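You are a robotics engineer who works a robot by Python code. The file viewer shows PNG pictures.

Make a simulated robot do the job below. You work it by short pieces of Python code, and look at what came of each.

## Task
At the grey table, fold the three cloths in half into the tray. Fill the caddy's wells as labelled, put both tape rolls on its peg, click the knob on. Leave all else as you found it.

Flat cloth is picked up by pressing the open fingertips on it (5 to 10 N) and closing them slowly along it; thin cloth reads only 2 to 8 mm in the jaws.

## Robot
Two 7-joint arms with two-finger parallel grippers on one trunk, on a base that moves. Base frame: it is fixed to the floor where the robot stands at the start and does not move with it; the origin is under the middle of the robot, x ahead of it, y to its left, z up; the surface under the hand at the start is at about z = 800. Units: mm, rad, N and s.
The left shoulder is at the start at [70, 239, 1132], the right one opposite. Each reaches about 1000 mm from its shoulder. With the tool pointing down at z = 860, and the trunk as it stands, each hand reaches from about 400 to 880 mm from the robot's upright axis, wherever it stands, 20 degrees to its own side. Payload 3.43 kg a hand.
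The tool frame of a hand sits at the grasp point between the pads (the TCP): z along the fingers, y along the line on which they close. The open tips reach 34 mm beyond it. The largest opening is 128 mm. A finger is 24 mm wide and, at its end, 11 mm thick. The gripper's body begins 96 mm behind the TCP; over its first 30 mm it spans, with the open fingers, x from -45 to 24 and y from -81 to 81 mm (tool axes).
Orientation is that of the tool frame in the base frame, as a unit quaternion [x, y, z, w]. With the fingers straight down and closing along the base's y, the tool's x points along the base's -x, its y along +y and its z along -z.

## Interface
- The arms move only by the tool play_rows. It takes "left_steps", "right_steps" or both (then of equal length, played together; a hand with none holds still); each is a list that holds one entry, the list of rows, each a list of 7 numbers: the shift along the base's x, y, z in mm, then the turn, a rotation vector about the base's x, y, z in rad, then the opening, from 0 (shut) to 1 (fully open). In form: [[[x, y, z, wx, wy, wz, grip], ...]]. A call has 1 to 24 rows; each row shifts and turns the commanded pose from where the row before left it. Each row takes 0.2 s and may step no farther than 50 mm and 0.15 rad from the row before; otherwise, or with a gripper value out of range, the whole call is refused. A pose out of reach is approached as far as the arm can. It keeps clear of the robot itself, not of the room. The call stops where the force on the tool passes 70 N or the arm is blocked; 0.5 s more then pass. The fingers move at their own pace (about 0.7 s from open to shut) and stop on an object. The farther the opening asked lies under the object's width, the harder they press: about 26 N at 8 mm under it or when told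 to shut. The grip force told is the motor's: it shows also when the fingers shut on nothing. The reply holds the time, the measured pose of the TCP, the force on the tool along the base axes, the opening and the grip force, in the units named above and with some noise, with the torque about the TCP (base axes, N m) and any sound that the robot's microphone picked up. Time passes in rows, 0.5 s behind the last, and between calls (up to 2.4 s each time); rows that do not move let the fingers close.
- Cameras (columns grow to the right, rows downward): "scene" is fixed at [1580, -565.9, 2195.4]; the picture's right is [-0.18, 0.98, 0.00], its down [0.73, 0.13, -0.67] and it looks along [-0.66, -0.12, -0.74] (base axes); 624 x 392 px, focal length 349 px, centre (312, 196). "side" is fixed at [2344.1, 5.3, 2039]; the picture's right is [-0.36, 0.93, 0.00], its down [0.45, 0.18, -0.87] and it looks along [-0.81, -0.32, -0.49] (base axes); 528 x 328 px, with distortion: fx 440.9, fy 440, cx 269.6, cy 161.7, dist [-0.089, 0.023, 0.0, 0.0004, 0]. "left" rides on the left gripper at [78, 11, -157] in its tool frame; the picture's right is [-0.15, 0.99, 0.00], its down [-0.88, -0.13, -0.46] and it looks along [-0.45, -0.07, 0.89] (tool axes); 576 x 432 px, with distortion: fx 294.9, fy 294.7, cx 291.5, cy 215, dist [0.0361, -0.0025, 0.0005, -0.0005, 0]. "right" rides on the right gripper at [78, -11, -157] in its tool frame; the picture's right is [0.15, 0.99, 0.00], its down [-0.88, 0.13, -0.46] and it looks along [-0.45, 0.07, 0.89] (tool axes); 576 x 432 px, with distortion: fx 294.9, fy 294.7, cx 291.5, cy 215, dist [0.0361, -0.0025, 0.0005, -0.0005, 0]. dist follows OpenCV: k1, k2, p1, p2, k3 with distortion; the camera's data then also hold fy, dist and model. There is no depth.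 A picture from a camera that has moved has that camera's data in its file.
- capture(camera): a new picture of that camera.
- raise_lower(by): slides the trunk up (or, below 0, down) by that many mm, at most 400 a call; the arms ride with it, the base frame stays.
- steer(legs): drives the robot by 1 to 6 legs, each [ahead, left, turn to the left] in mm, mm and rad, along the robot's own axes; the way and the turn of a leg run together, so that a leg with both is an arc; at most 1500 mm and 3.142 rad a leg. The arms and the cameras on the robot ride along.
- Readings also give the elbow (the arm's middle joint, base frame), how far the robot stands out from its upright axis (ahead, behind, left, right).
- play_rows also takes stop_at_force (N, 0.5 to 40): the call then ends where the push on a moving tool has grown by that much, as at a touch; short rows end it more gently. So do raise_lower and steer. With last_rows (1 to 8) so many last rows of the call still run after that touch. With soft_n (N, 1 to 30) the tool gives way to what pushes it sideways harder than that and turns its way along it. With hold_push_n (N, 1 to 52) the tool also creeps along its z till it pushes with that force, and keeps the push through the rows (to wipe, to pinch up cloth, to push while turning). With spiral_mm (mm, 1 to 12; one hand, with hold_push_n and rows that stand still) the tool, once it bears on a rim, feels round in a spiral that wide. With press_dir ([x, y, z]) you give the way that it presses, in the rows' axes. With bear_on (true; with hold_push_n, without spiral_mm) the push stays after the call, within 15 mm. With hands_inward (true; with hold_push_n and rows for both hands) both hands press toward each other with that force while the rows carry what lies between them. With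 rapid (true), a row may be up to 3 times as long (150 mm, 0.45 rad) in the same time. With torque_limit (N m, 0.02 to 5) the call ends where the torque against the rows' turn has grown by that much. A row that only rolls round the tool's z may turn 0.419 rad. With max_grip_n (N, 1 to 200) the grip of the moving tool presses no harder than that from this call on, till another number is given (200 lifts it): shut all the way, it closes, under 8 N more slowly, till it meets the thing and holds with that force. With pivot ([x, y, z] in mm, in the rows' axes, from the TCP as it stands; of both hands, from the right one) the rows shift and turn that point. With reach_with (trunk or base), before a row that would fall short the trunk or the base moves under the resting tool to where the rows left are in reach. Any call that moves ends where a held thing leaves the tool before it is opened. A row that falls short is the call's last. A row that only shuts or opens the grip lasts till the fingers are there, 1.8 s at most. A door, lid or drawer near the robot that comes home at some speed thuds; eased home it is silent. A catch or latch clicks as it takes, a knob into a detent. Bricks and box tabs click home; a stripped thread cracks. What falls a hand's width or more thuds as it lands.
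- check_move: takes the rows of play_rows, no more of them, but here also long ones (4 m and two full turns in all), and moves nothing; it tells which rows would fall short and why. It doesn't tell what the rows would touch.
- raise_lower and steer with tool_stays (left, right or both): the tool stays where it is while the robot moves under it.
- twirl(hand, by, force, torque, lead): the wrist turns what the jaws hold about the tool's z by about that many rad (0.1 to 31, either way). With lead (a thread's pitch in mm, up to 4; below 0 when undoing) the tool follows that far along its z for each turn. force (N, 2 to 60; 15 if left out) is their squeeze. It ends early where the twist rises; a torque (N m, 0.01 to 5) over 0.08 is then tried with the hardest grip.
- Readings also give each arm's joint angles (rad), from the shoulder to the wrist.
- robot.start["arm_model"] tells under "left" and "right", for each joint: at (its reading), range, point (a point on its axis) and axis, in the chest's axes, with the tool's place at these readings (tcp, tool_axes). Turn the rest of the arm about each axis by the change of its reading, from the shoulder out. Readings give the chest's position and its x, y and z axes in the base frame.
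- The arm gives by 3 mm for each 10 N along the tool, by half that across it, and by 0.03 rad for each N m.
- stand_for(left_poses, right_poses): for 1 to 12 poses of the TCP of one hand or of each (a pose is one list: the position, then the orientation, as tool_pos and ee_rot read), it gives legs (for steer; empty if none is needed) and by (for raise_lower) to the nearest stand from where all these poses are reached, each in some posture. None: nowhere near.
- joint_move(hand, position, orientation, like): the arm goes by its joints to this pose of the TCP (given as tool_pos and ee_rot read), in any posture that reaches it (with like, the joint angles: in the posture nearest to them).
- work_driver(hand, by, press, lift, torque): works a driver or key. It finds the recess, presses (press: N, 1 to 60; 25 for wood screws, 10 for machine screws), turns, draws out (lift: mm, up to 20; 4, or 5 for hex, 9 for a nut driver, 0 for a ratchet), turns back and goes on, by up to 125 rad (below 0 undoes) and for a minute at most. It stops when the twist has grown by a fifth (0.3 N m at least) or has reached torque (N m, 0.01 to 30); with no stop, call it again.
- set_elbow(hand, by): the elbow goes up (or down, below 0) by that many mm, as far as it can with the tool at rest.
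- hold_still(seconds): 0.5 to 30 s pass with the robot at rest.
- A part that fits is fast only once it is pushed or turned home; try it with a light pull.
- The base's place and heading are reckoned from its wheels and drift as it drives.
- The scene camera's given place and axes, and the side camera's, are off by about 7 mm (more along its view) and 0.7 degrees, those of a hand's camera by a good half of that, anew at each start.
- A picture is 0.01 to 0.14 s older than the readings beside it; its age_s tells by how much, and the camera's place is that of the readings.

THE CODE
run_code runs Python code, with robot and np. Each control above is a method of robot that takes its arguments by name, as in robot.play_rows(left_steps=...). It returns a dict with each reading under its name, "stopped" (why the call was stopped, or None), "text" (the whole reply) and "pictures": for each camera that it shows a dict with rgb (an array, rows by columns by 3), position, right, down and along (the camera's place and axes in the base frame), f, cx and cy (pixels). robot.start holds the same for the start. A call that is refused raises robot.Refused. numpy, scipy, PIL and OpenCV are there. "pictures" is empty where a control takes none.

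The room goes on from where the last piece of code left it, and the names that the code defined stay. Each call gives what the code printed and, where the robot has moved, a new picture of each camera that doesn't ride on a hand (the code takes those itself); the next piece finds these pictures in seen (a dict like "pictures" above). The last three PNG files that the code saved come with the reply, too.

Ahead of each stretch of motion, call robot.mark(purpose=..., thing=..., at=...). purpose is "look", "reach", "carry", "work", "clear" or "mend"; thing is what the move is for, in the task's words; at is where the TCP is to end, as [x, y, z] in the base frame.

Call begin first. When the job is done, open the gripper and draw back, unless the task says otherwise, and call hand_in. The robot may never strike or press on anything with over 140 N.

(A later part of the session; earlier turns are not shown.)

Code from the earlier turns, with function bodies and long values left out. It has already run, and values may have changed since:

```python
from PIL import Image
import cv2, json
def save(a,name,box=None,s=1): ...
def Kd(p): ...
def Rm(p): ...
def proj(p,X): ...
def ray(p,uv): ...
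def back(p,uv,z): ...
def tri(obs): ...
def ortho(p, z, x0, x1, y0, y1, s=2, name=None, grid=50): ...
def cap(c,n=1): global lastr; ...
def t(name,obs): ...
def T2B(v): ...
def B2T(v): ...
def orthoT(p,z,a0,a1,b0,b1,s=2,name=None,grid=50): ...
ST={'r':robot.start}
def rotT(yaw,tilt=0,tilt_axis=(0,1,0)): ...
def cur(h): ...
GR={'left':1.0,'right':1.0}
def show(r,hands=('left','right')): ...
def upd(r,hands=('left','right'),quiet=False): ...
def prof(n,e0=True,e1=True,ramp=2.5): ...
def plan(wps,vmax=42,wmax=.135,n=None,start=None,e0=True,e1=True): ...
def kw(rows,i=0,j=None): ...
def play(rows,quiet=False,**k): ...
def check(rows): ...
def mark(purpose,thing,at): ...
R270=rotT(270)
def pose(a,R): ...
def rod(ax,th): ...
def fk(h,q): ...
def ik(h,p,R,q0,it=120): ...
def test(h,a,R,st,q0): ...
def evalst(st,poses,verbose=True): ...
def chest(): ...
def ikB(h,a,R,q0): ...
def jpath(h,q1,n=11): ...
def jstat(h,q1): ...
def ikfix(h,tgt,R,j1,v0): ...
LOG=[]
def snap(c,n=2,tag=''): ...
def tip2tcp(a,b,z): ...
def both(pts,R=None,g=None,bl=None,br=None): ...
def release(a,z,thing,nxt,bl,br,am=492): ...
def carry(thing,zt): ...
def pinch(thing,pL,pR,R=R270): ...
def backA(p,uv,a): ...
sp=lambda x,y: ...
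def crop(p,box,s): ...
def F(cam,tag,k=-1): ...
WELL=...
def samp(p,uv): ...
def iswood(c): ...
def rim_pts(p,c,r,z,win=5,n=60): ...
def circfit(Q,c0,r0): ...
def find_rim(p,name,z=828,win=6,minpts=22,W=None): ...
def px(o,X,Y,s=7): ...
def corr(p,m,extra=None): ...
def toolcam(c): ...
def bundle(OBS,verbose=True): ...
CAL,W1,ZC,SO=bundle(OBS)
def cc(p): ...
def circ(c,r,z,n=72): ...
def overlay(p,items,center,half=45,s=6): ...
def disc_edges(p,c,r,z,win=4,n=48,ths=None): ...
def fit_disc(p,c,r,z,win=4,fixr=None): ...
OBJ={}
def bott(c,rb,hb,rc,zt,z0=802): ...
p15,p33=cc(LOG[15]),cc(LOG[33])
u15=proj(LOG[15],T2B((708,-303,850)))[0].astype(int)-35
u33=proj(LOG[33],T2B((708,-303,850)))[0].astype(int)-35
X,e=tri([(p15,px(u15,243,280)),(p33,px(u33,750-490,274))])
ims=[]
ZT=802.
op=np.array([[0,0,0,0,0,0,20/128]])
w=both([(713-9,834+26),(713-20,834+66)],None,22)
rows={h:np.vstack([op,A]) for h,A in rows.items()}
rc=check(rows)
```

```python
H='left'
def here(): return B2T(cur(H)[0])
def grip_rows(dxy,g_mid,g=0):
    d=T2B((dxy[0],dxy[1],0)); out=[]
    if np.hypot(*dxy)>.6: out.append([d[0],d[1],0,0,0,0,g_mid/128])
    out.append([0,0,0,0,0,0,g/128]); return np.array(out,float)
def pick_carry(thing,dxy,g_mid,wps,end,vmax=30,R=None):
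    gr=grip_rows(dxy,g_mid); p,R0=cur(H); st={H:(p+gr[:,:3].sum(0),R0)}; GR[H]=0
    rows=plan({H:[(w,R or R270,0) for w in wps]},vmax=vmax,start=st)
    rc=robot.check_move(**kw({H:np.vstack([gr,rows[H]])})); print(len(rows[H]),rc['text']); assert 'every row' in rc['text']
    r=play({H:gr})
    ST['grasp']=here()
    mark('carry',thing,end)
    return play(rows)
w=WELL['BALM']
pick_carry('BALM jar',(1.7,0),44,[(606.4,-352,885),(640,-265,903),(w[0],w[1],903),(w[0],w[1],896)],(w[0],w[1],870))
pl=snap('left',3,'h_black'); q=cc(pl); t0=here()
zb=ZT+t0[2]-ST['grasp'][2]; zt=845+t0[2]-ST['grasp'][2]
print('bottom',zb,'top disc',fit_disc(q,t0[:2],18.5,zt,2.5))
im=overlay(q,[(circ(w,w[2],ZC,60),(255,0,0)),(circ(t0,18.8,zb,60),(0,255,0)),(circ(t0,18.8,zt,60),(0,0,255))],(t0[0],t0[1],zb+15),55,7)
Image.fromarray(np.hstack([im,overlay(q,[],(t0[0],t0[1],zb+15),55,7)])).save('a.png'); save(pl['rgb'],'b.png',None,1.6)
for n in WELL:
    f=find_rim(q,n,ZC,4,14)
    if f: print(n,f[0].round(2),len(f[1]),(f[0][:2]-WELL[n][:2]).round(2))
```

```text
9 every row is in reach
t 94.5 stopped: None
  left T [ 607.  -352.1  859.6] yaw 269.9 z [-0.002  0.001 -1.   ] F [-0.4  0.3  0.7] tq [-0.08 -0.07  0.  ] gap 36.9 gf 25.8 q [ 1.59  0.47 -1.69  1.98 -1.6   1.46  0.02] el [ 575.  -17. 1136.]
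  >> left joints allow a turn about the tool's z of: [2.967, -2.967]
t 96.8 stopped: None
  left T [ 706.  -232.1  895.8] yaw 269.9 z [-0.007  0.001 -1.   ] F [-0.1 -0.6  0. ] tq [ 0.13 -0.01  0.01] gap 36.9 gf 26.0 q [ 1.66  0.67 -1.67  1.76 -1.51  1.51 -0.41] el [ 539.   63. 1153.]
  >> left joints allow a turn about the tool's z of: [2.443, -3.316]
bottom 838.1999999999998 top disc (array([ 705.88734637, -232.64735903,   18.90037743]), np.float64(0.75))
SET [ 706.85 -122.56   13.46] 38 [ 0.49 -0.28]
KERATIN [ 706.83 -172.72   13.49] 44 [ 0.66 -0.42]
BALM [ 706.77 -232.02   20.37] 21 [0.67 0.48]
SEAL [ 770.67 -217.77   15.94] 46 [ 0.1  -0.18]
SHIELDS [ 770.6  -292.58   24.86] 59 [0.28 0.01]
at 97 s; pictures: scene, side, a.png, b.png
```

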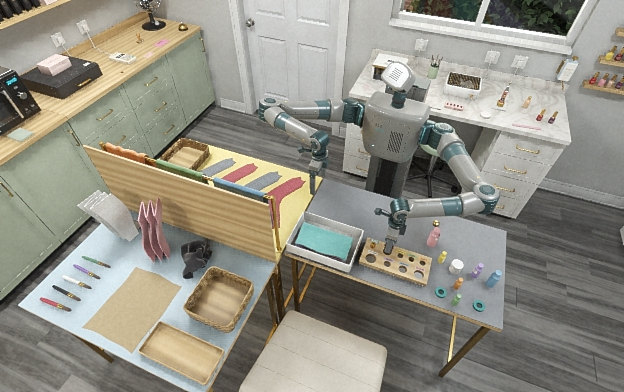

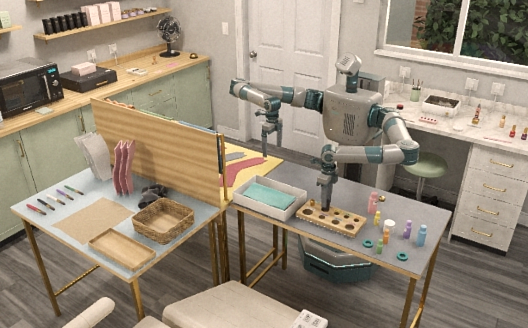

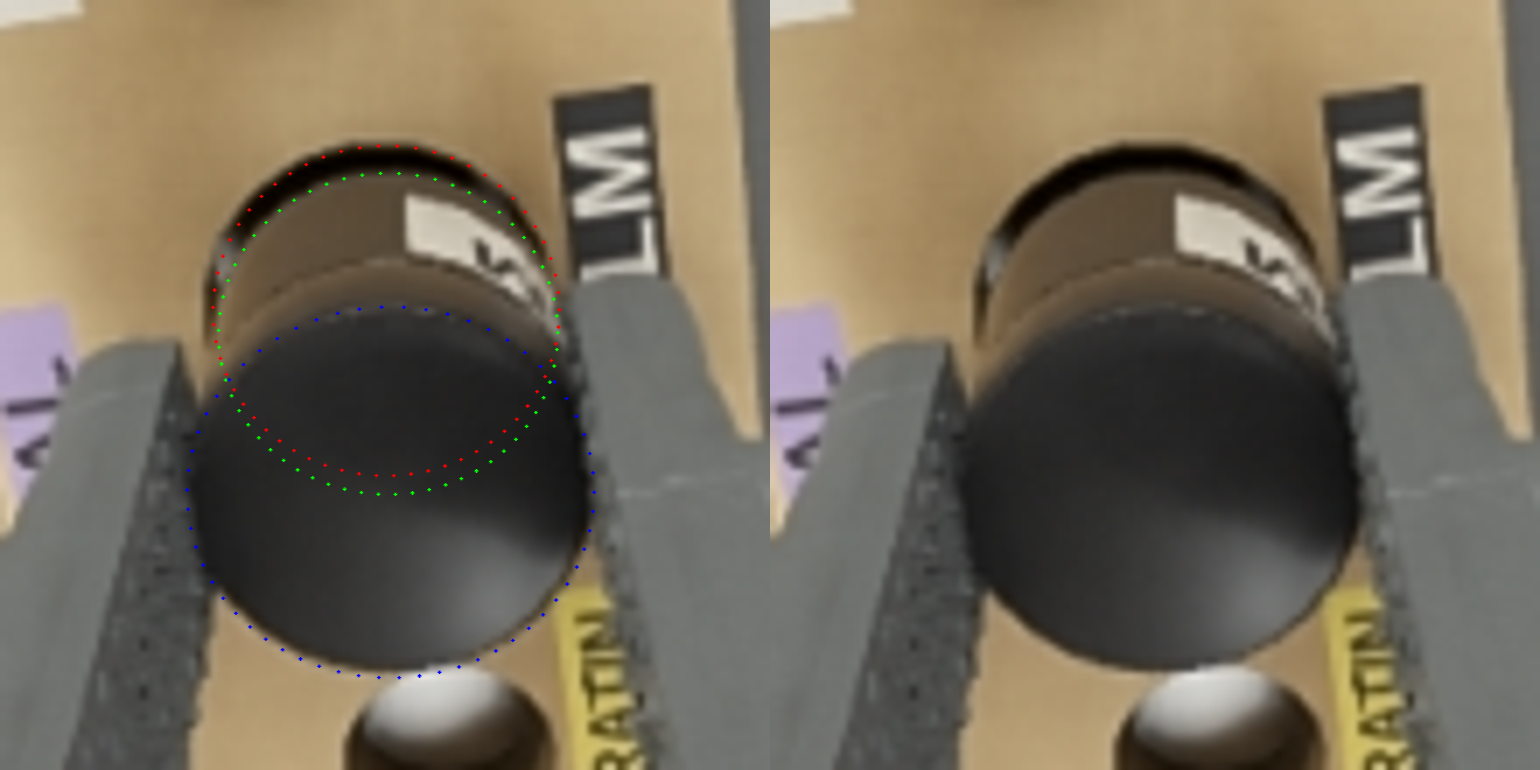

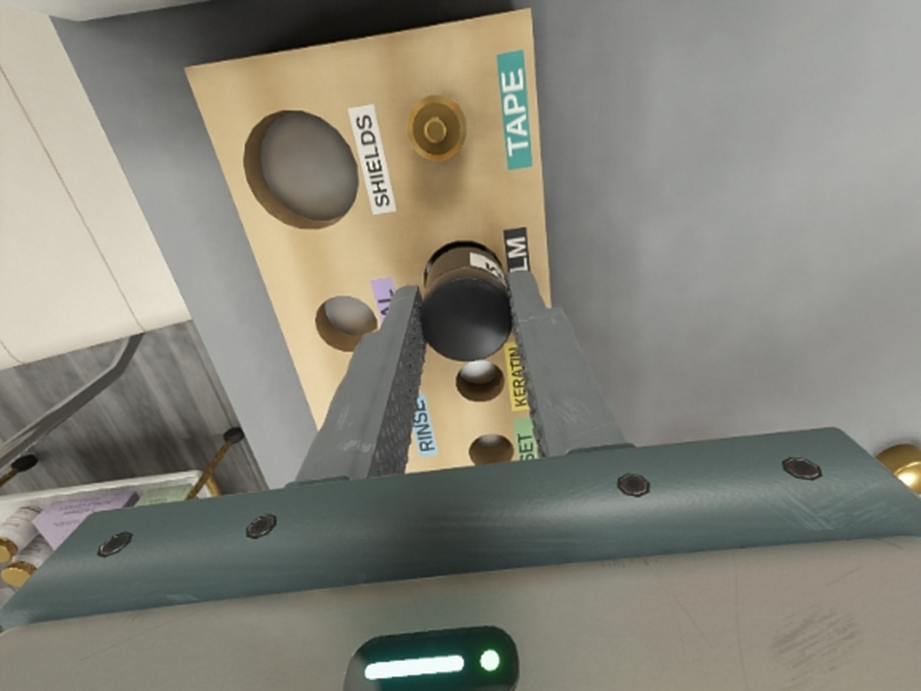

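```python
def insert(thing,dxy,steps,F=4):
    d=T2B((dxy[0],dxy[1],0)); rows=np.array([[0,0,-s,0,0,0,GR[H]] for s in steps],float); rows[0,:2]=d[:2]
    t0=here(); mark('carry',thing,(t0[0]+dxy[0],t0[1]+dxy[1],t0[2]-sum(steps)+2))
    r=play({H:rows},stop_at_force=F); t1=here()
    print('bottom z',round(ZT+t1[2]-ST['grasp'][2],1)); return r
insert('BALM jar',(0.8,-0.3),[2,2.5,2.5,4,4.5,4.5,2.5,1.5,1.5,1.5,1.5])
pl=snap('left',2,'in_black'); save(pl['rgb'],'a.png',(150,20,450,290),3.5)
```

```text
t 99.5 stopped: stopped in row 11 (left hand): the force on the tool changed by as much as was asked; the commanded pose now lies on the row's line, as far along as the tool got
  left T [ 707.5 -233.2  871.5] yaw 270.0 z [-0.007  0.001 -1.   ] F [-0.3 -0.1  1.7] tq [ 0.02 -0.05  0.02] gap 36.9 gf 25.9 q [ 1.62  0.67 -1.68  1.75 -1.55  1.48 -0.41] el [ 541.   62. 1139.]
  >> left joints allow a turn about the tool's z of: [2.443, -3.316]
  >> stopped in row 11 (left hand): the force on the tool changed by as much as was asked; the commanded pose now lies on the row's line, as far along as the tool got
bottom z 813.9
at 100 s; pictures: scene, side, a.png
```

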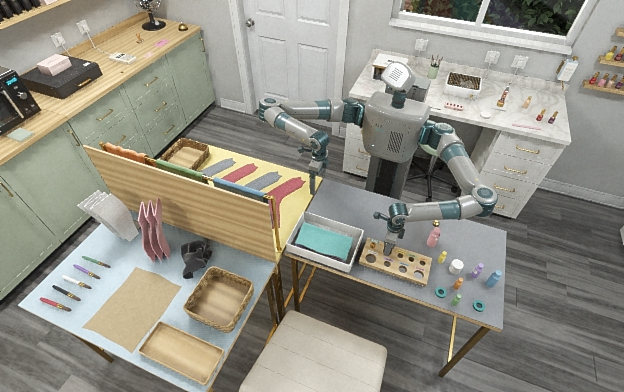

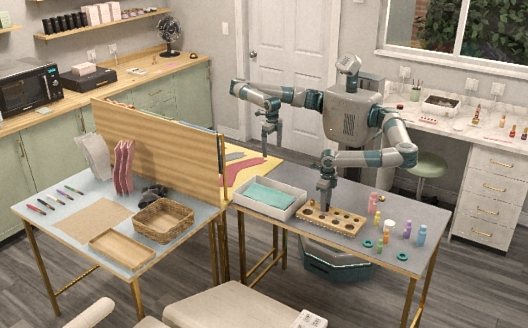

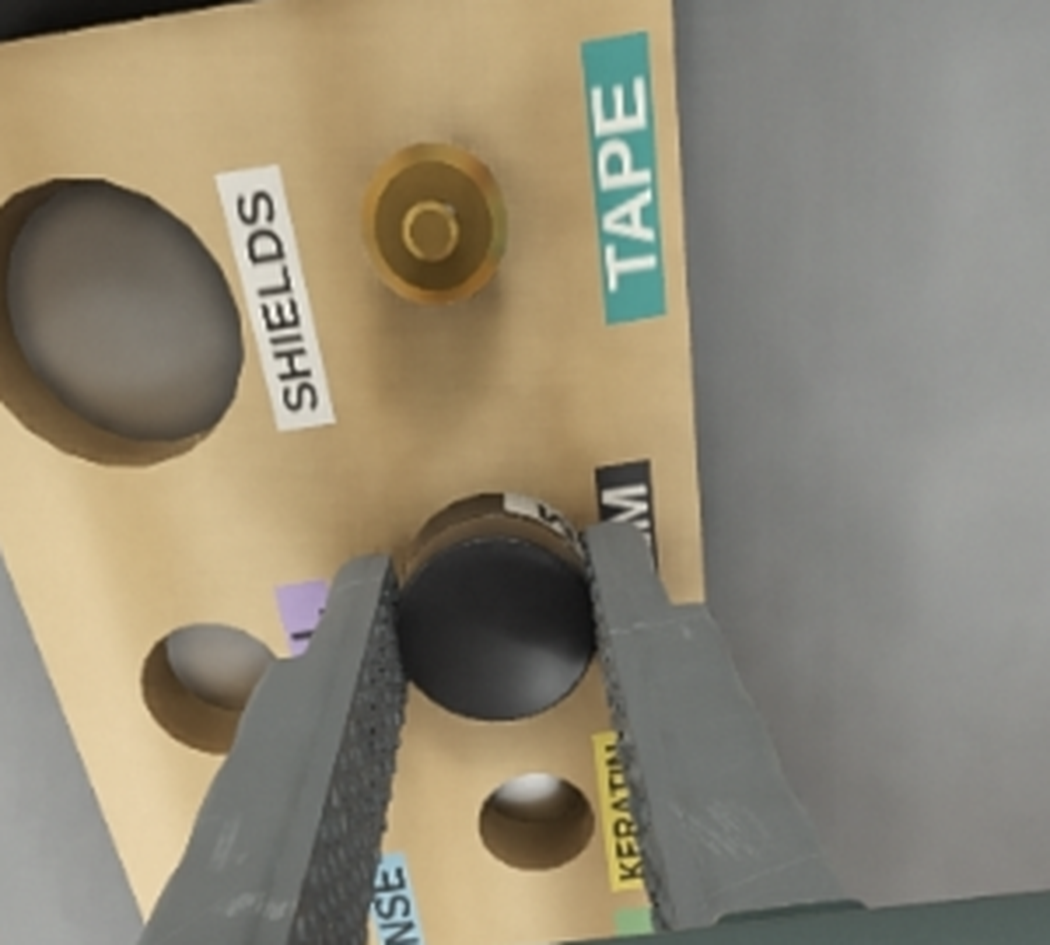

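```python
ZF=813.7; ZG=860.
CMD={'p':None}
_play=play
def play(rows,quiet=False,**k):
    if H in rows and CMD['p'] is None: CMD['p']=cur(H)[0]
    r=_play(rows,quiet,**k)
    if H in rows:
        c=CMD['p']+np.array(rows[H])[:,:3].sum(0); m=cur(H)[0]
        if r['stopped'] or 'hold_push_n' in k: c[2]=m[2]
        if np.linalg.norm(c-m)>3: c=m
        CMD['p']=c+.35*(m-c)
    return r
CMD['p']=T2B((707.1,-232.8,871.5))
def cstart(): return {H:(CMD['p'].copy(),cur(H)[1])}
def let_go_and_reach(prev,g_open,z_up,thing,xy,g,via=(),z_tr=None,R=None,zg=None,vmax=34):
    t0=B2T(CMD['p']); z_tr=z_tr or z_up+18; R=R or R270; zg=zg or ZG
    op=np.array([[0,0,0,0,0,0,g_open/128]]); GR[H]=g_open/128
    d=np.array(xy)-t0[:2]; u=d/np.linalg.norm(d)
    w=[((t0[0],t0[1],z_up),None,g_open),((*(t0[:2]+u*25),z_tr),None,g_open)]+list(via)+[((*(np.array(xy)-u*18),z_tr),R,g),((*xy,z_tr-20),R,g),((*xy,zg),R,g)]
    rows=plan({H:w},vmax=vmax,start=cstart()); rc=robot.check_move(**kw(rows)); print(len(rows[H]),rc['text']); assert 'every row' in rc['text']
    mark('clear',prev,(t0[0],t0[1],z_up)); play({H:op},quiet=True)
    mark('reach',thing,(*xy,zg)); return play(rows)
let_go_and_reach('BALM jar',48,900,'SHIELDS jar',(664.3,72),62,z_tr=922)
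pl=snap('left',3,'g_white'); q=cc(pl)
for z in (847,849): print(z,fit_disc(q,(664.3,72),24,z,3))
Image.fromarray(np.hstack([overlay(q,bott((664.3,72),24,838,24,849),(664,72,830),70,5),cv2.resize(pl['rgb'],(933,700))])).save('a.png')
```

```text
14 every row is in reach
t 103.9 stopped: None
  left T [664.3  73.1 859.5] yaw 269.8 z [ 0.    -0.003 -1.   ] F [-0.2 -0.2  0.2] tq [ 0.05 -0.03  0.  ] gap 61.9 gf 0.0 q [ 1.59  1.25 -1.67  1.76 -1.58  1.48 -0.98] el [ 363.  231. 1126.]
  >> left joints allow a turn about the tool's z of: [1.92, -3.84]
847 (array([665.54363935,  71.02926816,  24.17745234]), np.float64(0.8958333333333334))
849 (array([665.37361566,  70.1341174 ,  23.88266299]), np.float64(0.8958333333333334))
at 104 s; pictures: scene, side, a.png
```

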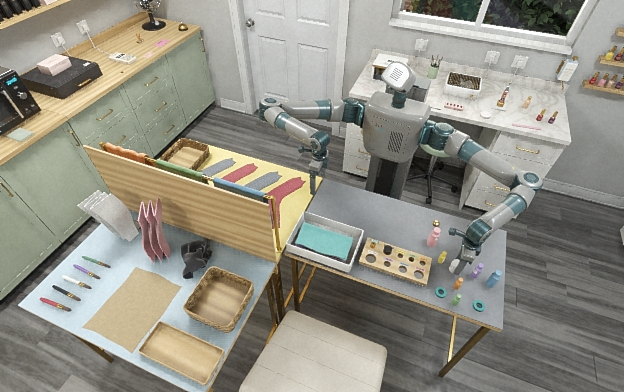

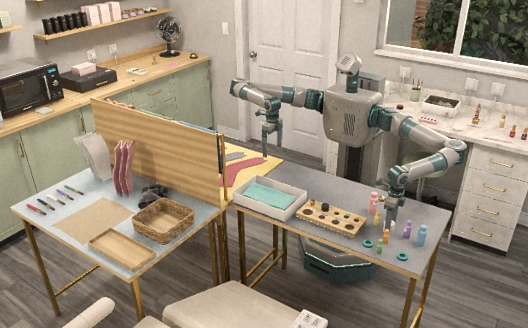

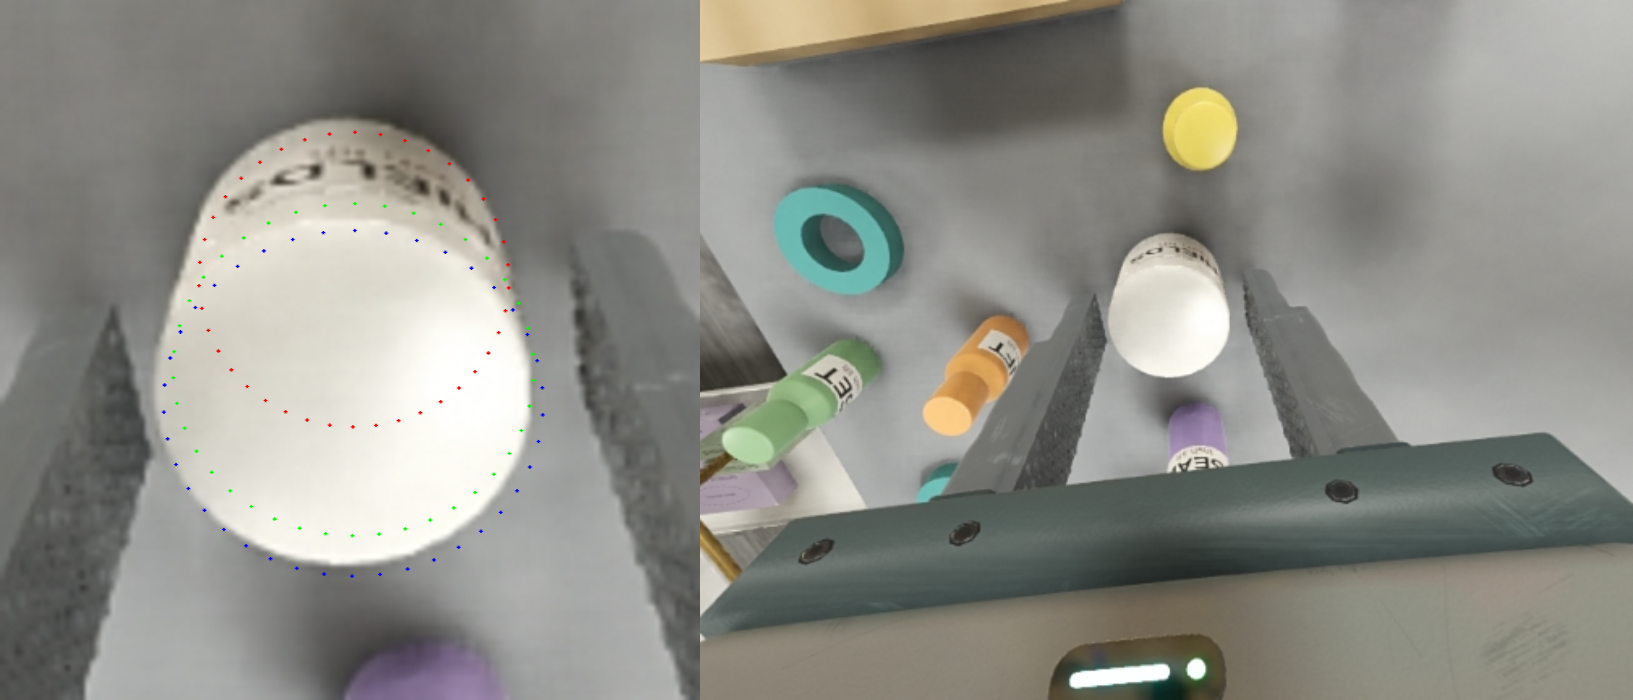

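```python
GW=q
s_=700/432
for n,uv,z,r in [('green',((752-700)/s_,447/s_),867,9),('orange',((947-700)/s_,414/s_),867,9),('yellow',((1202-700)/s_,135/s_),867,9),('tape1',((832-700)/s_,241/s_),813,23)]:
    c0=B2T(back(q,uv,z))[0]; f=fit_disc(q,c0[:2],r,z,3); print(n,f[0].round(1),f[1]); OBJ[n+'_1']=np.r_[f[0][:2],z]
def pick_carry(thing,xy,g_mid,wps,end,vmax=34,R=None):
    dxy=np.array(xy)-(B2T(CMD['p'])[:2]+here()[:2])/2
    gr=grip_rows(dxy,g_mid); st={H:(CMD['p']+gr[:,:3].sum(0),cur(H)[1])}; g0=GR[H]; GR[H]=0
    rows=plan({H:[(w,R or R270,0) for w in wps]},vmax=vmax,start=st); GR[H]=g0
    rc=robot.check_move(**kw({H:np.vstack([gr,rows[H]])})); print(len(rows[H]),rc['text']); assert 'every row' in rc['text']
    r=play({H:gr})
    ST['grasp']=here(); assert r[H+'_finger_gap']>10
    mark('carry',thing,end)
    return play(rows)
def hover_look(name,rb,rc,ztop,tag):
    global pl,q
    w=WELL[name]; pl=snap('left',3,tag); q=cc(pl); t0=here(); dz=t0[2]-ST['grasp'][2]; zb=ZT+dz; zt=ztop+dz
    f=fit_disc(q,t0[:2],rc,zt,2.5); print('tcp',t0.round(1),'cmd',B2T(CMD['p']).round(1),'bottom',round(zb,1),'top disc',None if f is None else (f[0].round(2),round(f[1],2)))
    for n in WELL:
        f=find_rim(q,n,ZC,4,14)
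        if f: print(' ',n,f[0].round(2),len(f[1]),(f[0][:2]-WELL[n][:2]).round(2))
    half=int(max(32,rb*2.4)); cen=(t0[0],t0[1],zb+12)
    im=overlay(q,[(circ(w,w[2],ZC,50),(255,0,0)),(circ(t0,rb,zb,50),(0,255,0)),(circ(t0,rc,zt,50),(0,0,255))],cen,half,380/half)
    Image.fromarray(np.hstack([im,overlay(q,[],cen,half,380/half)])).save('a.png')
w=WELL['SHIELDS']=[770.6,-292.6,24.9]
pick_carry('SHIELDS jar',(665.4,70.2),56,[(665.4,70.2,905),(680,30,940),(760,-200,925),(w[0],w[1]+8,912),(w[0],w[1],896)],(w[0],w[1],871))
hover_look('SHIELDS',23.9,23.9,849,'h_white')
```

```text
green [832.9  89.2   9. ] 1.0
orange [753.5  87.9   9. ] 1.0
yellow [645.8   3.1  10.7] 1.0
tape1 [804.5  27.6  22.8] 1.0
15 every row is in reach
t 104.9 stopped: None
  left T [665.6  69.5 860. ] yaw 269.8 z [-0.001 -0.002 -1.   ] F [-0.9  0.   1.2] tq [-0.02 -0.15  0.  ] gap 46.8 gf 26.0 q [ 1.59  1.24 -1.67  1.76 -1.58  1.49 -0.98] el [ 366.  230. 1126.]
  >> left joints allow a turn about the tool's z of: [1.92, -3.84]
t 109.2 stopped: None
  left T [ 770.6 -292.6  896.2] yaw 269.9 z [ 0.005 -0.004 -1.   ] F [-0.1  0.2  0.6] tq [-0.03 -0.03  0.01] gap 46.8 gf 26.4 q [ 1.65  0.48 -1.67  1.47 -1.5   1.51 -0.51] el [ 573.  -12. 1151.]
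  >> left joints allow a turn about the tool's z of: [2.443, -3.491]
tcp [ 770.6 -292.6  896.2] cmd [ 770.6 -292.7  896.1] bottom 838.2 top disc (array([ 770.92, -293.56,   23.44]), np.float64(0.77))
  SEAL [ 770.72 -217.39   15.93] 39 [0.15 0.19]
at 109 s; pictures: scene, side, a.png
```

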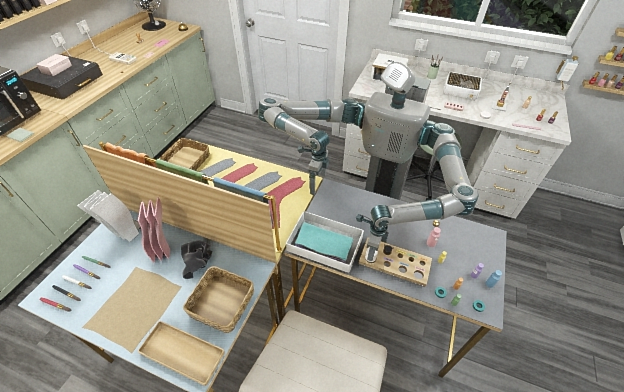

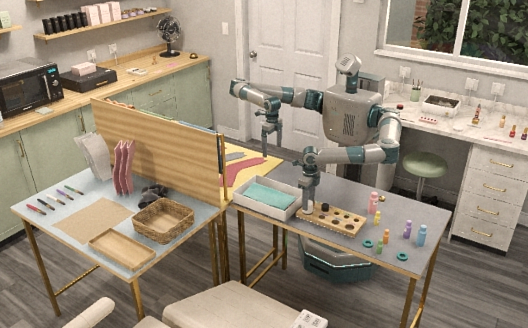

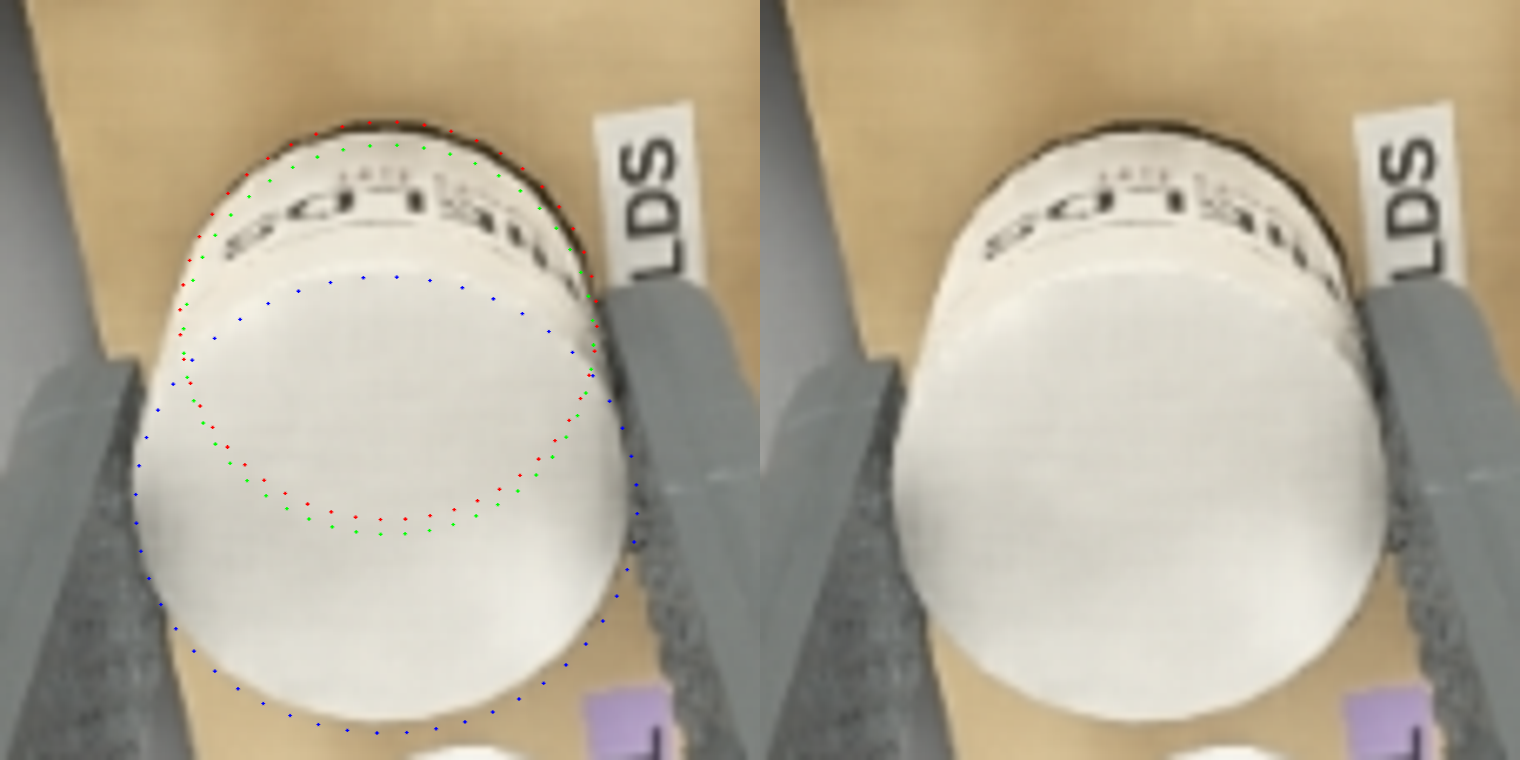

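```python
STEPS=[2,2.5,2.5,4.5,5,4,2,1.5,1.2,1.2]
insert('SHIELDS jar',(-0.5,1.3),STEPS)
pl=snap('left',2,'in_white'); save(pl['rgb'],'a.png',(150,60,450,300),3.5)
```

```text
t 111.9 stopped: stopped in row 10 (left hand): the force on the tool changed by as much as was asked; the commanded pose now lies on the row's line, as far along as the tool got
  left T [ 770.  -291.5  872.2] yaw 269.9 z [ 0.006 -0.002 -1.   ] F [ 0.7 -0.9  1.8] tq [0.17 0.08 0.02] gap 46.8 gf 26.0 q [ 1.61  0.48 -1.68  1.48 -1.53  1.48 -0.51] el [ 574.  -12. 1138.]
  >> left joints allow a turn about the tool's z of: [2.443, -3.491]
  >> stopped in row 10 (left hand): the force on the tool changed by as much as was asked; the commanded pose now lies on the row's line, as far along as the tool got
bottom z 814.2
at 112 s; pictures: scene, side, a.png
```

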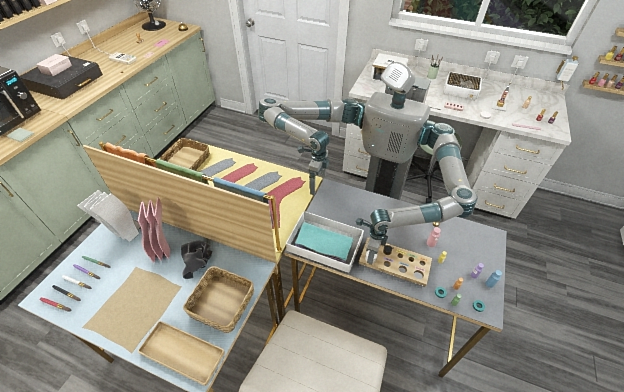

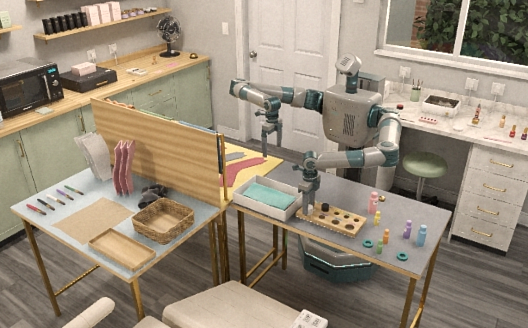

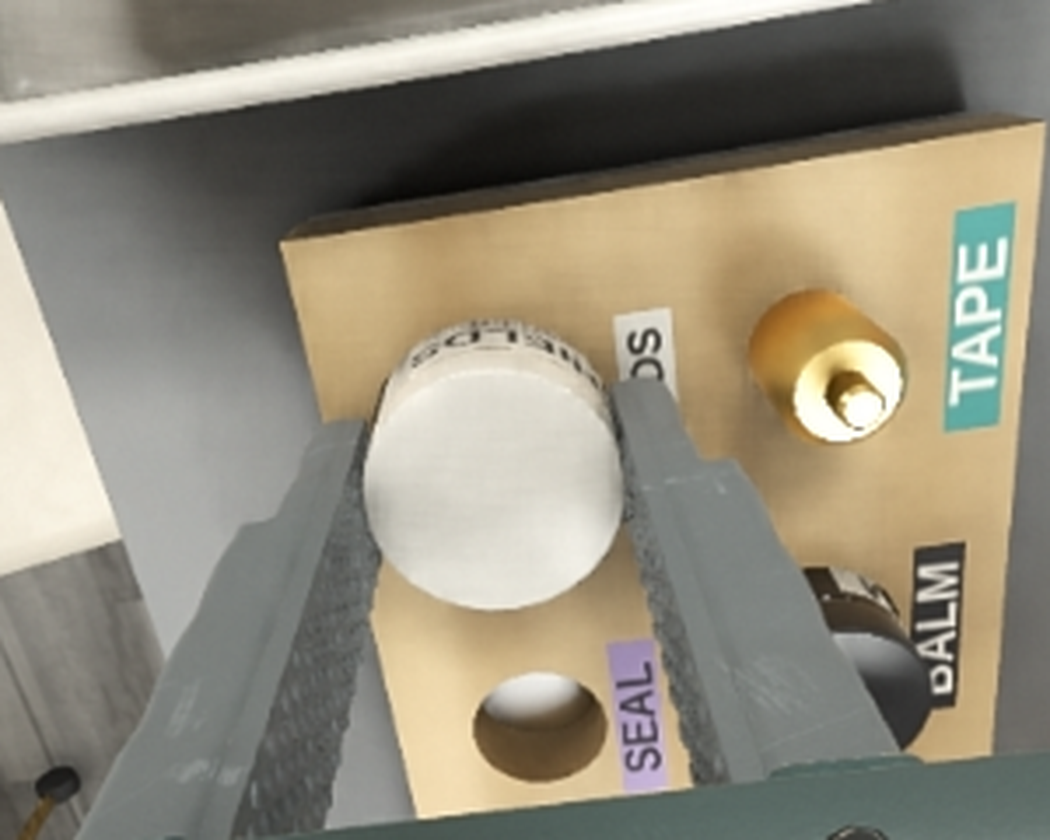

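```python
def grasp_look(xy,rb,hb,rc,ztop,tag):
    global pl,q
    pl=snap('left',3,tag); q=cc(pl); f=fit_disc(q,xy,rc,ztop,3.5)
    print('tcp',here().round(1),'top disc',None if f is None else (f[0].round(2),round(f[1],2)))
    c=f[0][:2] if f is not None and f[1]>.45 else np.array(xy)
    Image.fromarray(np.hstack([overlay(q,bott(c,rb,hb,rc,ztop),(c[0],c[1],(ztop+802)/2+5),70,5),cv2.resize(pl['rgb'],(933,700))])).save('a.png')
    return c
let_go_and_reach('SHIELDS jar',58,905,'SEAL bottle',(662.7,153.1),44,z_tr=948,vmax=38)
c=grasp_look((662.7,153.1),14.8,862,10.5,890.4,'g_purple')
```

```text
18 every row is in reach
t 117.3 stopped: None
  left T [663.2 152.7 859.9] yaw 270.4 z [-0.003 -0.    -1.   ] F [ 0.2 -0.1  0.2] tq [0.01 0.04 0.01] gap 45.8 gf 0.1 q [ 1.6   1.31 -1.7   1.62 -1.57  1.47 -1.19] el [ 337.  244. 1134.]
  >> left joints allow a turn about the tool's z of: [1.745, -4.189]
tcp [663.2 152.7 859.9] top disc (array([663.83, 153.31,  10.31]), np.float64(0.79))
at 117 s; pictures: scene, side, a.png
```

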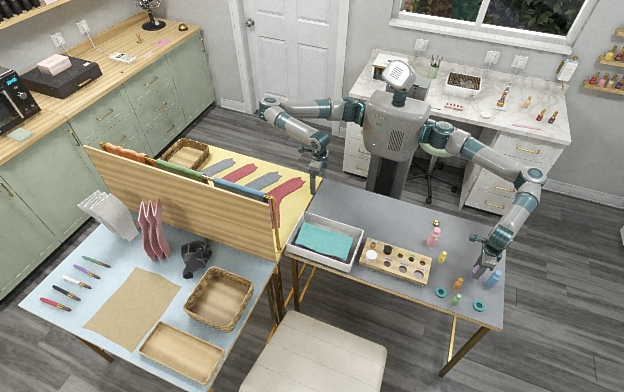

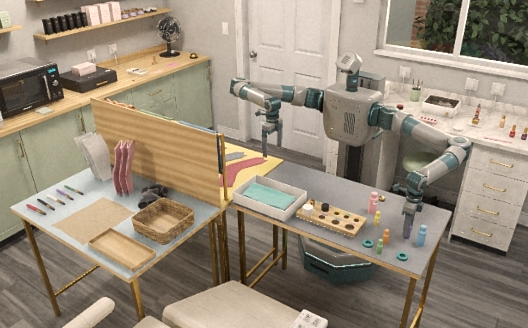

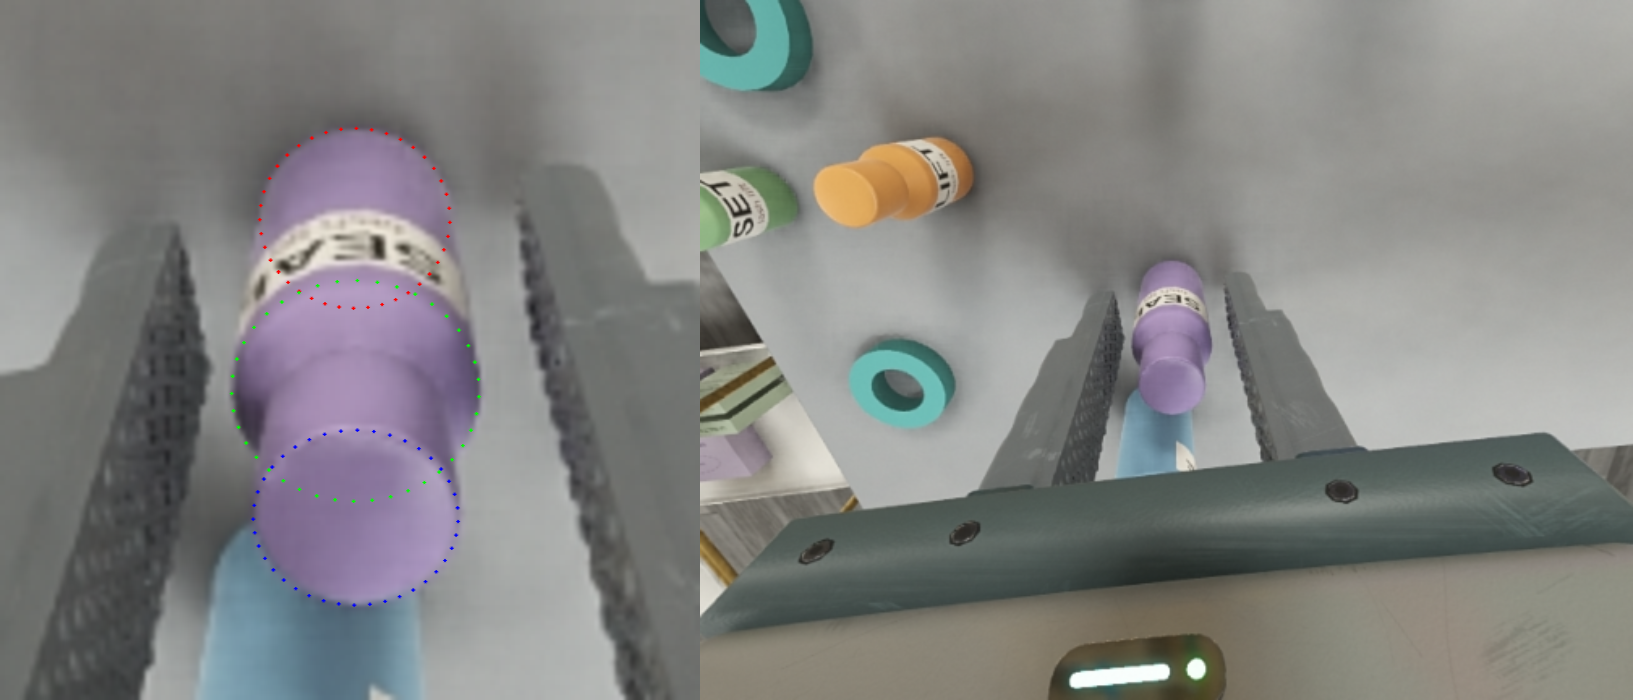

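```python
GP=q
w=WELL['SEAL']=[770.7,-217.6,15.9]
pick_carry('SEAL bottle',(663.6,153.2),38,[(663.6,153.2,900),(675,110,940),(760,-130,930),(w[0],w[1]+8,912),(w[0],w[1],896)],(w[0],w[1],872))
hover_look('SEAL',14.8,10.4,890.4,'h_purple')
```

```text
16 every row is in reach
t 118.3 stopped: None
  left T [663.5 153.5 859.9] yaw 270.3 z [-0.004 -0.002 -1.   ] F [0.5 0.  0.2] tq [0.   0.08 0.01] gap 28.6 gf 26.0 q [ 1.6   1.31 -1.7   1.61 -1.56  1.47 -1.19] el [ 338.  245. 1134.]
  >> left joints allow a turn about the tool's z of: [1.745, -4.189]
t 122.8 stopped: None
  left T [ 770.5 -218.2  896.4] yaw 269.8 z [ 0.001  0.002 -1.   ] F [ 0.2 -0.2  0.3] tq [0.04 0.04 0.02] gap 28.6 gf 25.7 q [ 1.64  0.62 -1.67  1.52 -1.52  1.51 -0.6 ] el [ 550.   42. 1153.]
  >> left joints allow a turn about the tool's z of: [2.269, -3.665]
tcp [ 770.5 -218.2  896.4] cmd [ 770.7 -217.8  896.1] bottom 838.5 top disc (array([ 770.26, -218.01,   10.61]), np.float64(0.65))
  SET [ 706.59 -122.37   13.4 ] 30 [ 0.23 -0.1 ]
  KERATIN [ 706.7  -172.47   13.48] 47 [ 0.53 -0.16]
  RINSE [ 770.87 -147.31   18.71] 22 [0.67 0.09]
at 123 s; pictures: scene, side, a.png
```

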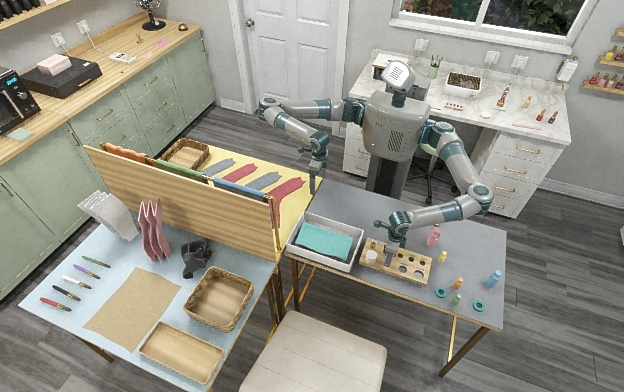

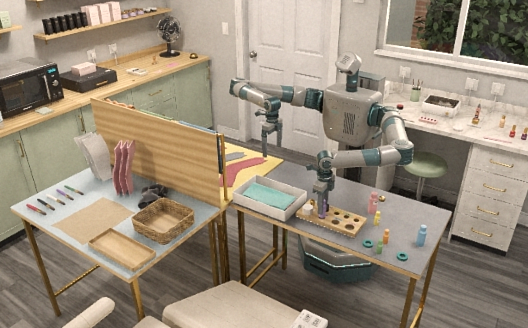

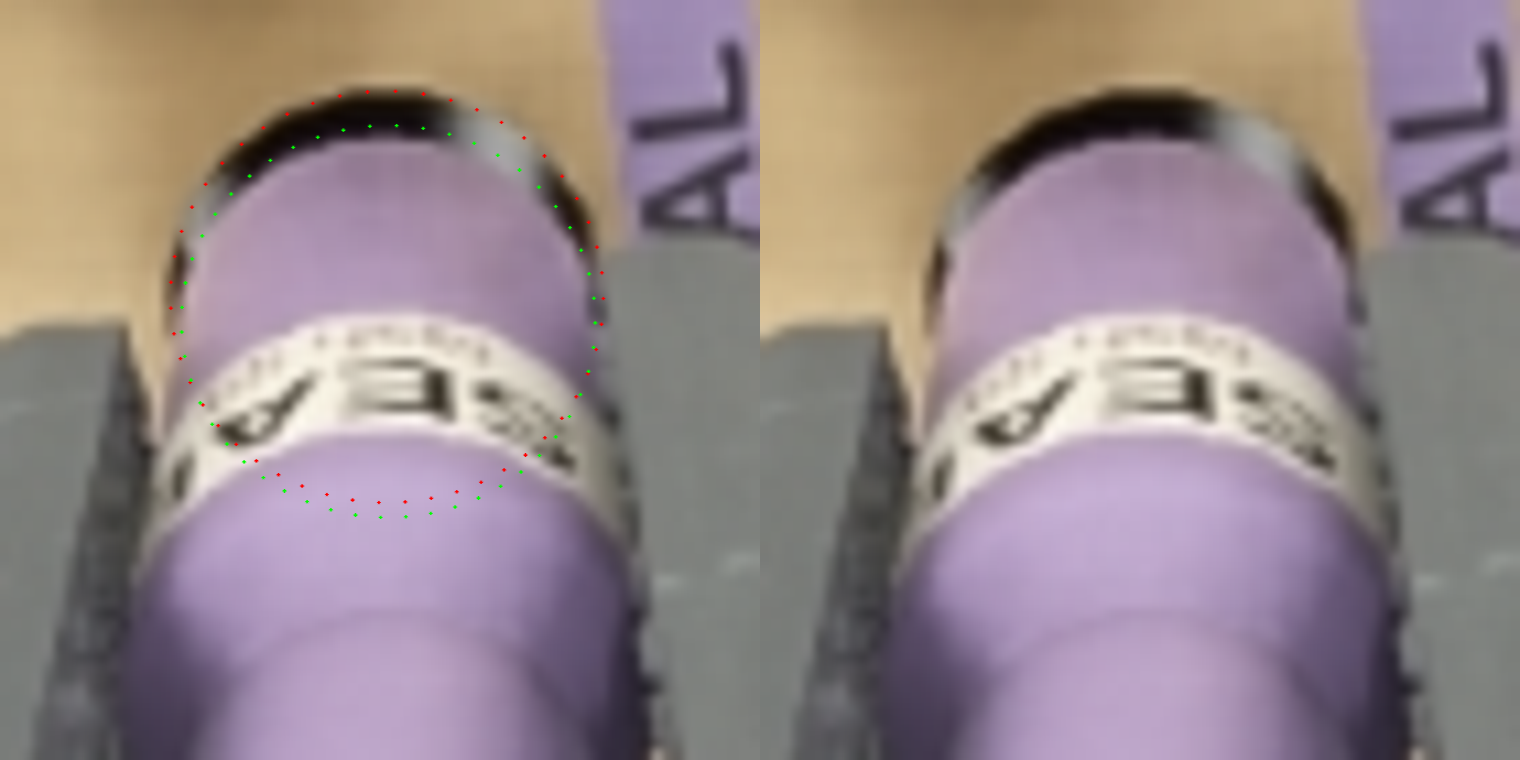

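```python
def seated(): 
    zb=ZT+here()[2]-ST['grasp'][2]; return zb<815.5
insert('SEAL bottle',(0.1,-0.3),STEPS)
if seated():
    let_go_and_reach('SEAL bottle',40,946,'KERATIN bottle',(645.8,4.5),40,z_tr=952,via=[((690,-70,940),R270,40)],vmax=38) if False else None
    t0=B2T(CMD['p'])
    def let_go_path(prev,g_open,thing,wps,vmax=36):
        op=np.array([[0,0,0,0,0,0,g_open/128]]); GR[H]=g_open/128
        rows=plan({H:wps},vmax=vmax,start=cstart()); rc=robot.check_move(**kw(rows)); print(len(rows[H]),rc['text']); assert 'every row' in rc['text']
        mark('clear',prev,wps[0][0]); play({H:op},quiet=True)
        mark('reach',thing,wps[-1][0]); return play(rows)
    xy=(645.8,4.8)
    let_go_path('SEAL bottle',40,'KERATIN bottle',[((t0[0],t0[1],935),R270,40),((t0[0]-6,t0[1]+35,950),R270,40),((672,-25,935),R270,40),((*xy,903),R270,40),((*xy,ZG),R270,40)])
    c=grasp_look(xy,12.4,841,9,867,'g_yellow')
```

```text
t 124.9 stopped: None
  left T [ 770.3 -217.7  871.6] yaw 269.8 z [-0.     0.003 -1.   ] F [-0.7 -1.1  4. ] tq [0.05 0.08 0.02] gap 28.6 gf 25.6 q [ 1.6   0.62 -1.68  1.52 -1.54  1.48 -0.6 ] el [ 551.   43. 1140.]
  >> left joints allow a turn about the tool's z of: [2.269, -3.491]
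bottom z 813.7
13 every row is in reach
t 129.5 stopped: None
  left T [646.5   4.3 858.9] yaw 269.8 z [-0.003 -0.    -1.   ] F [-0.2  0.2  0.3] tq [-0.03 -0.06  0.02] gap 39.5 gf 0.0 q [ 1.61  1.19 -1.72  1.91 -1.59  1.46 -0.78] el [ 385.  220. 1134.]
  >> left joints allow a turn about the tool's z of: [2.094, -3.665]
tcp [646.5   4.3 858.9] top disc (array([645.25,   5.85,   8.8 ]), np.float64(0.88))
at 129 s; pictures: scene, side, a.png
```

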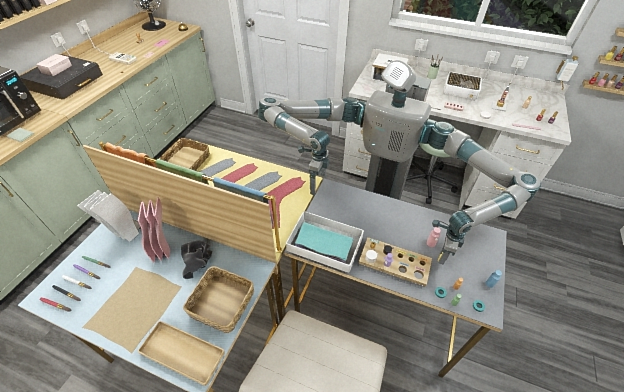

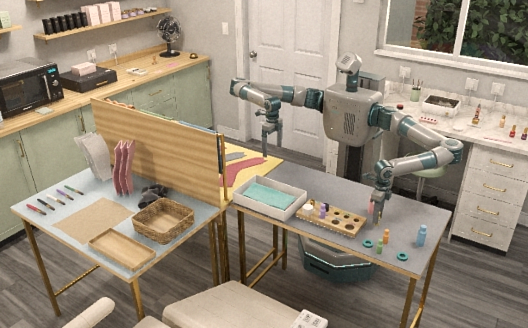

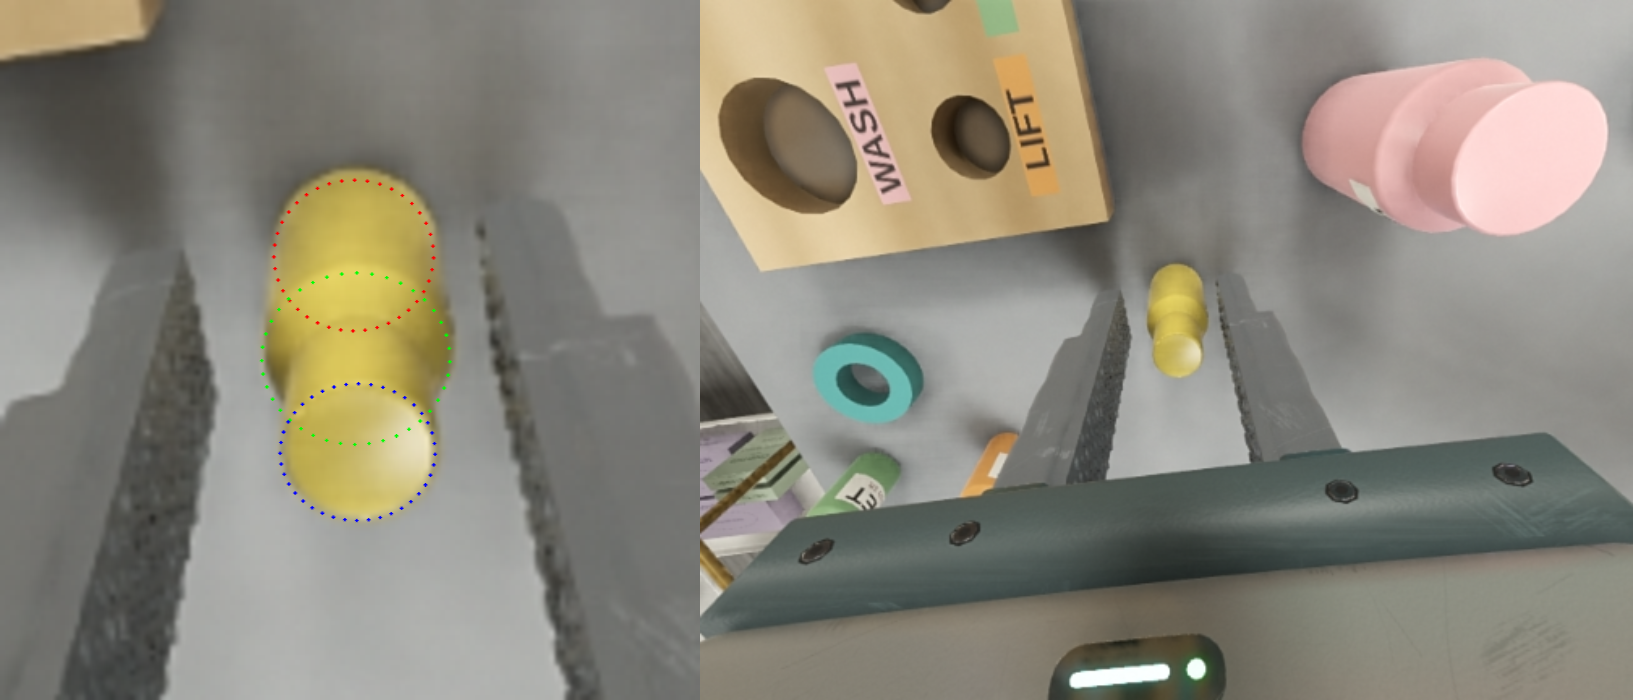

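```python
GY=q
w=WELL['KERATIN']=[706.7,-172.5,13.45]
pick_carry('KERATIN bottle',(645.3,4.2),34,[(645.3,4.2,885),(658,-22,908),(700,-150,910),(w[0],w[1],905),(w[0],w[1],895.5)],(w[0],w[1],871),vmax=30)
hover_look('KERATIN',12.3,8.8,870,'h_yellow')
for i in (0,6,8):
    pass
Image.fromarray(np.hstack([overlay(cc(LOG[i]),[],(645,5,835),40,6) for i in (0,4,6)])).save('b.png')
```

```text
10 every row is in reach
t 130.1 stopped: None
  left T [645.8   4.  859.6] yaw 269.8 z [-0.004 -0.002 -1.   ] F [-0.1 -0.4  0.1] tq [ 0.08 -0.02  0.01] gap 23.4 gf 26.0 q [ 1.61  1.19 -1.72  1.91 -1.59  1.46 -0.78] el [ 385.  220. 1134.]
  >> left joints allow a turn about the tool's z of: [2.094, -3.665]
t 132.6 stopped: None
  left T [ 706.7 -172.8  895.3] yaw 269.9 z [ 0.005 -0.004 -1.   ] F [-0.1 -0.1  0.7] tq [-0.01 -0.03  0.02] gap 23.4 gf 26.5 q [ 1.64  0.79 -1.67  1.79 -1.54  1.5  -0.5 ] el [ 511.  108. 1153.]
  >> left joints allow a turn about the tool's z of: [2.443, -3.491]
tcp [ 706.7 -172.8  895.3] cmd [ 706.9 -172.7  895.5] bottom 837.7 top disc (array([ 707.14, -172.05,    8.7 ]), np.float64(0.81))
  LIFT [706.76 -72.67  13.46] 35 [ 0.27 -0.33]
  SET [ 706.82 -122.64   13.43] 23 [ 0.47 -0.36]
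  BALM [ 707.44 -232.18   20.72] 22 [1.34 0.32]
  RINSE [ 770.67 -147.73   18.94] 40 [ 0.47 -0.33]
  SEAL [ 770.63 -217.68   16.06] 17 [-0.07 -0.08]
at 133 s; pictures: scene, side, a.png, b.png
```

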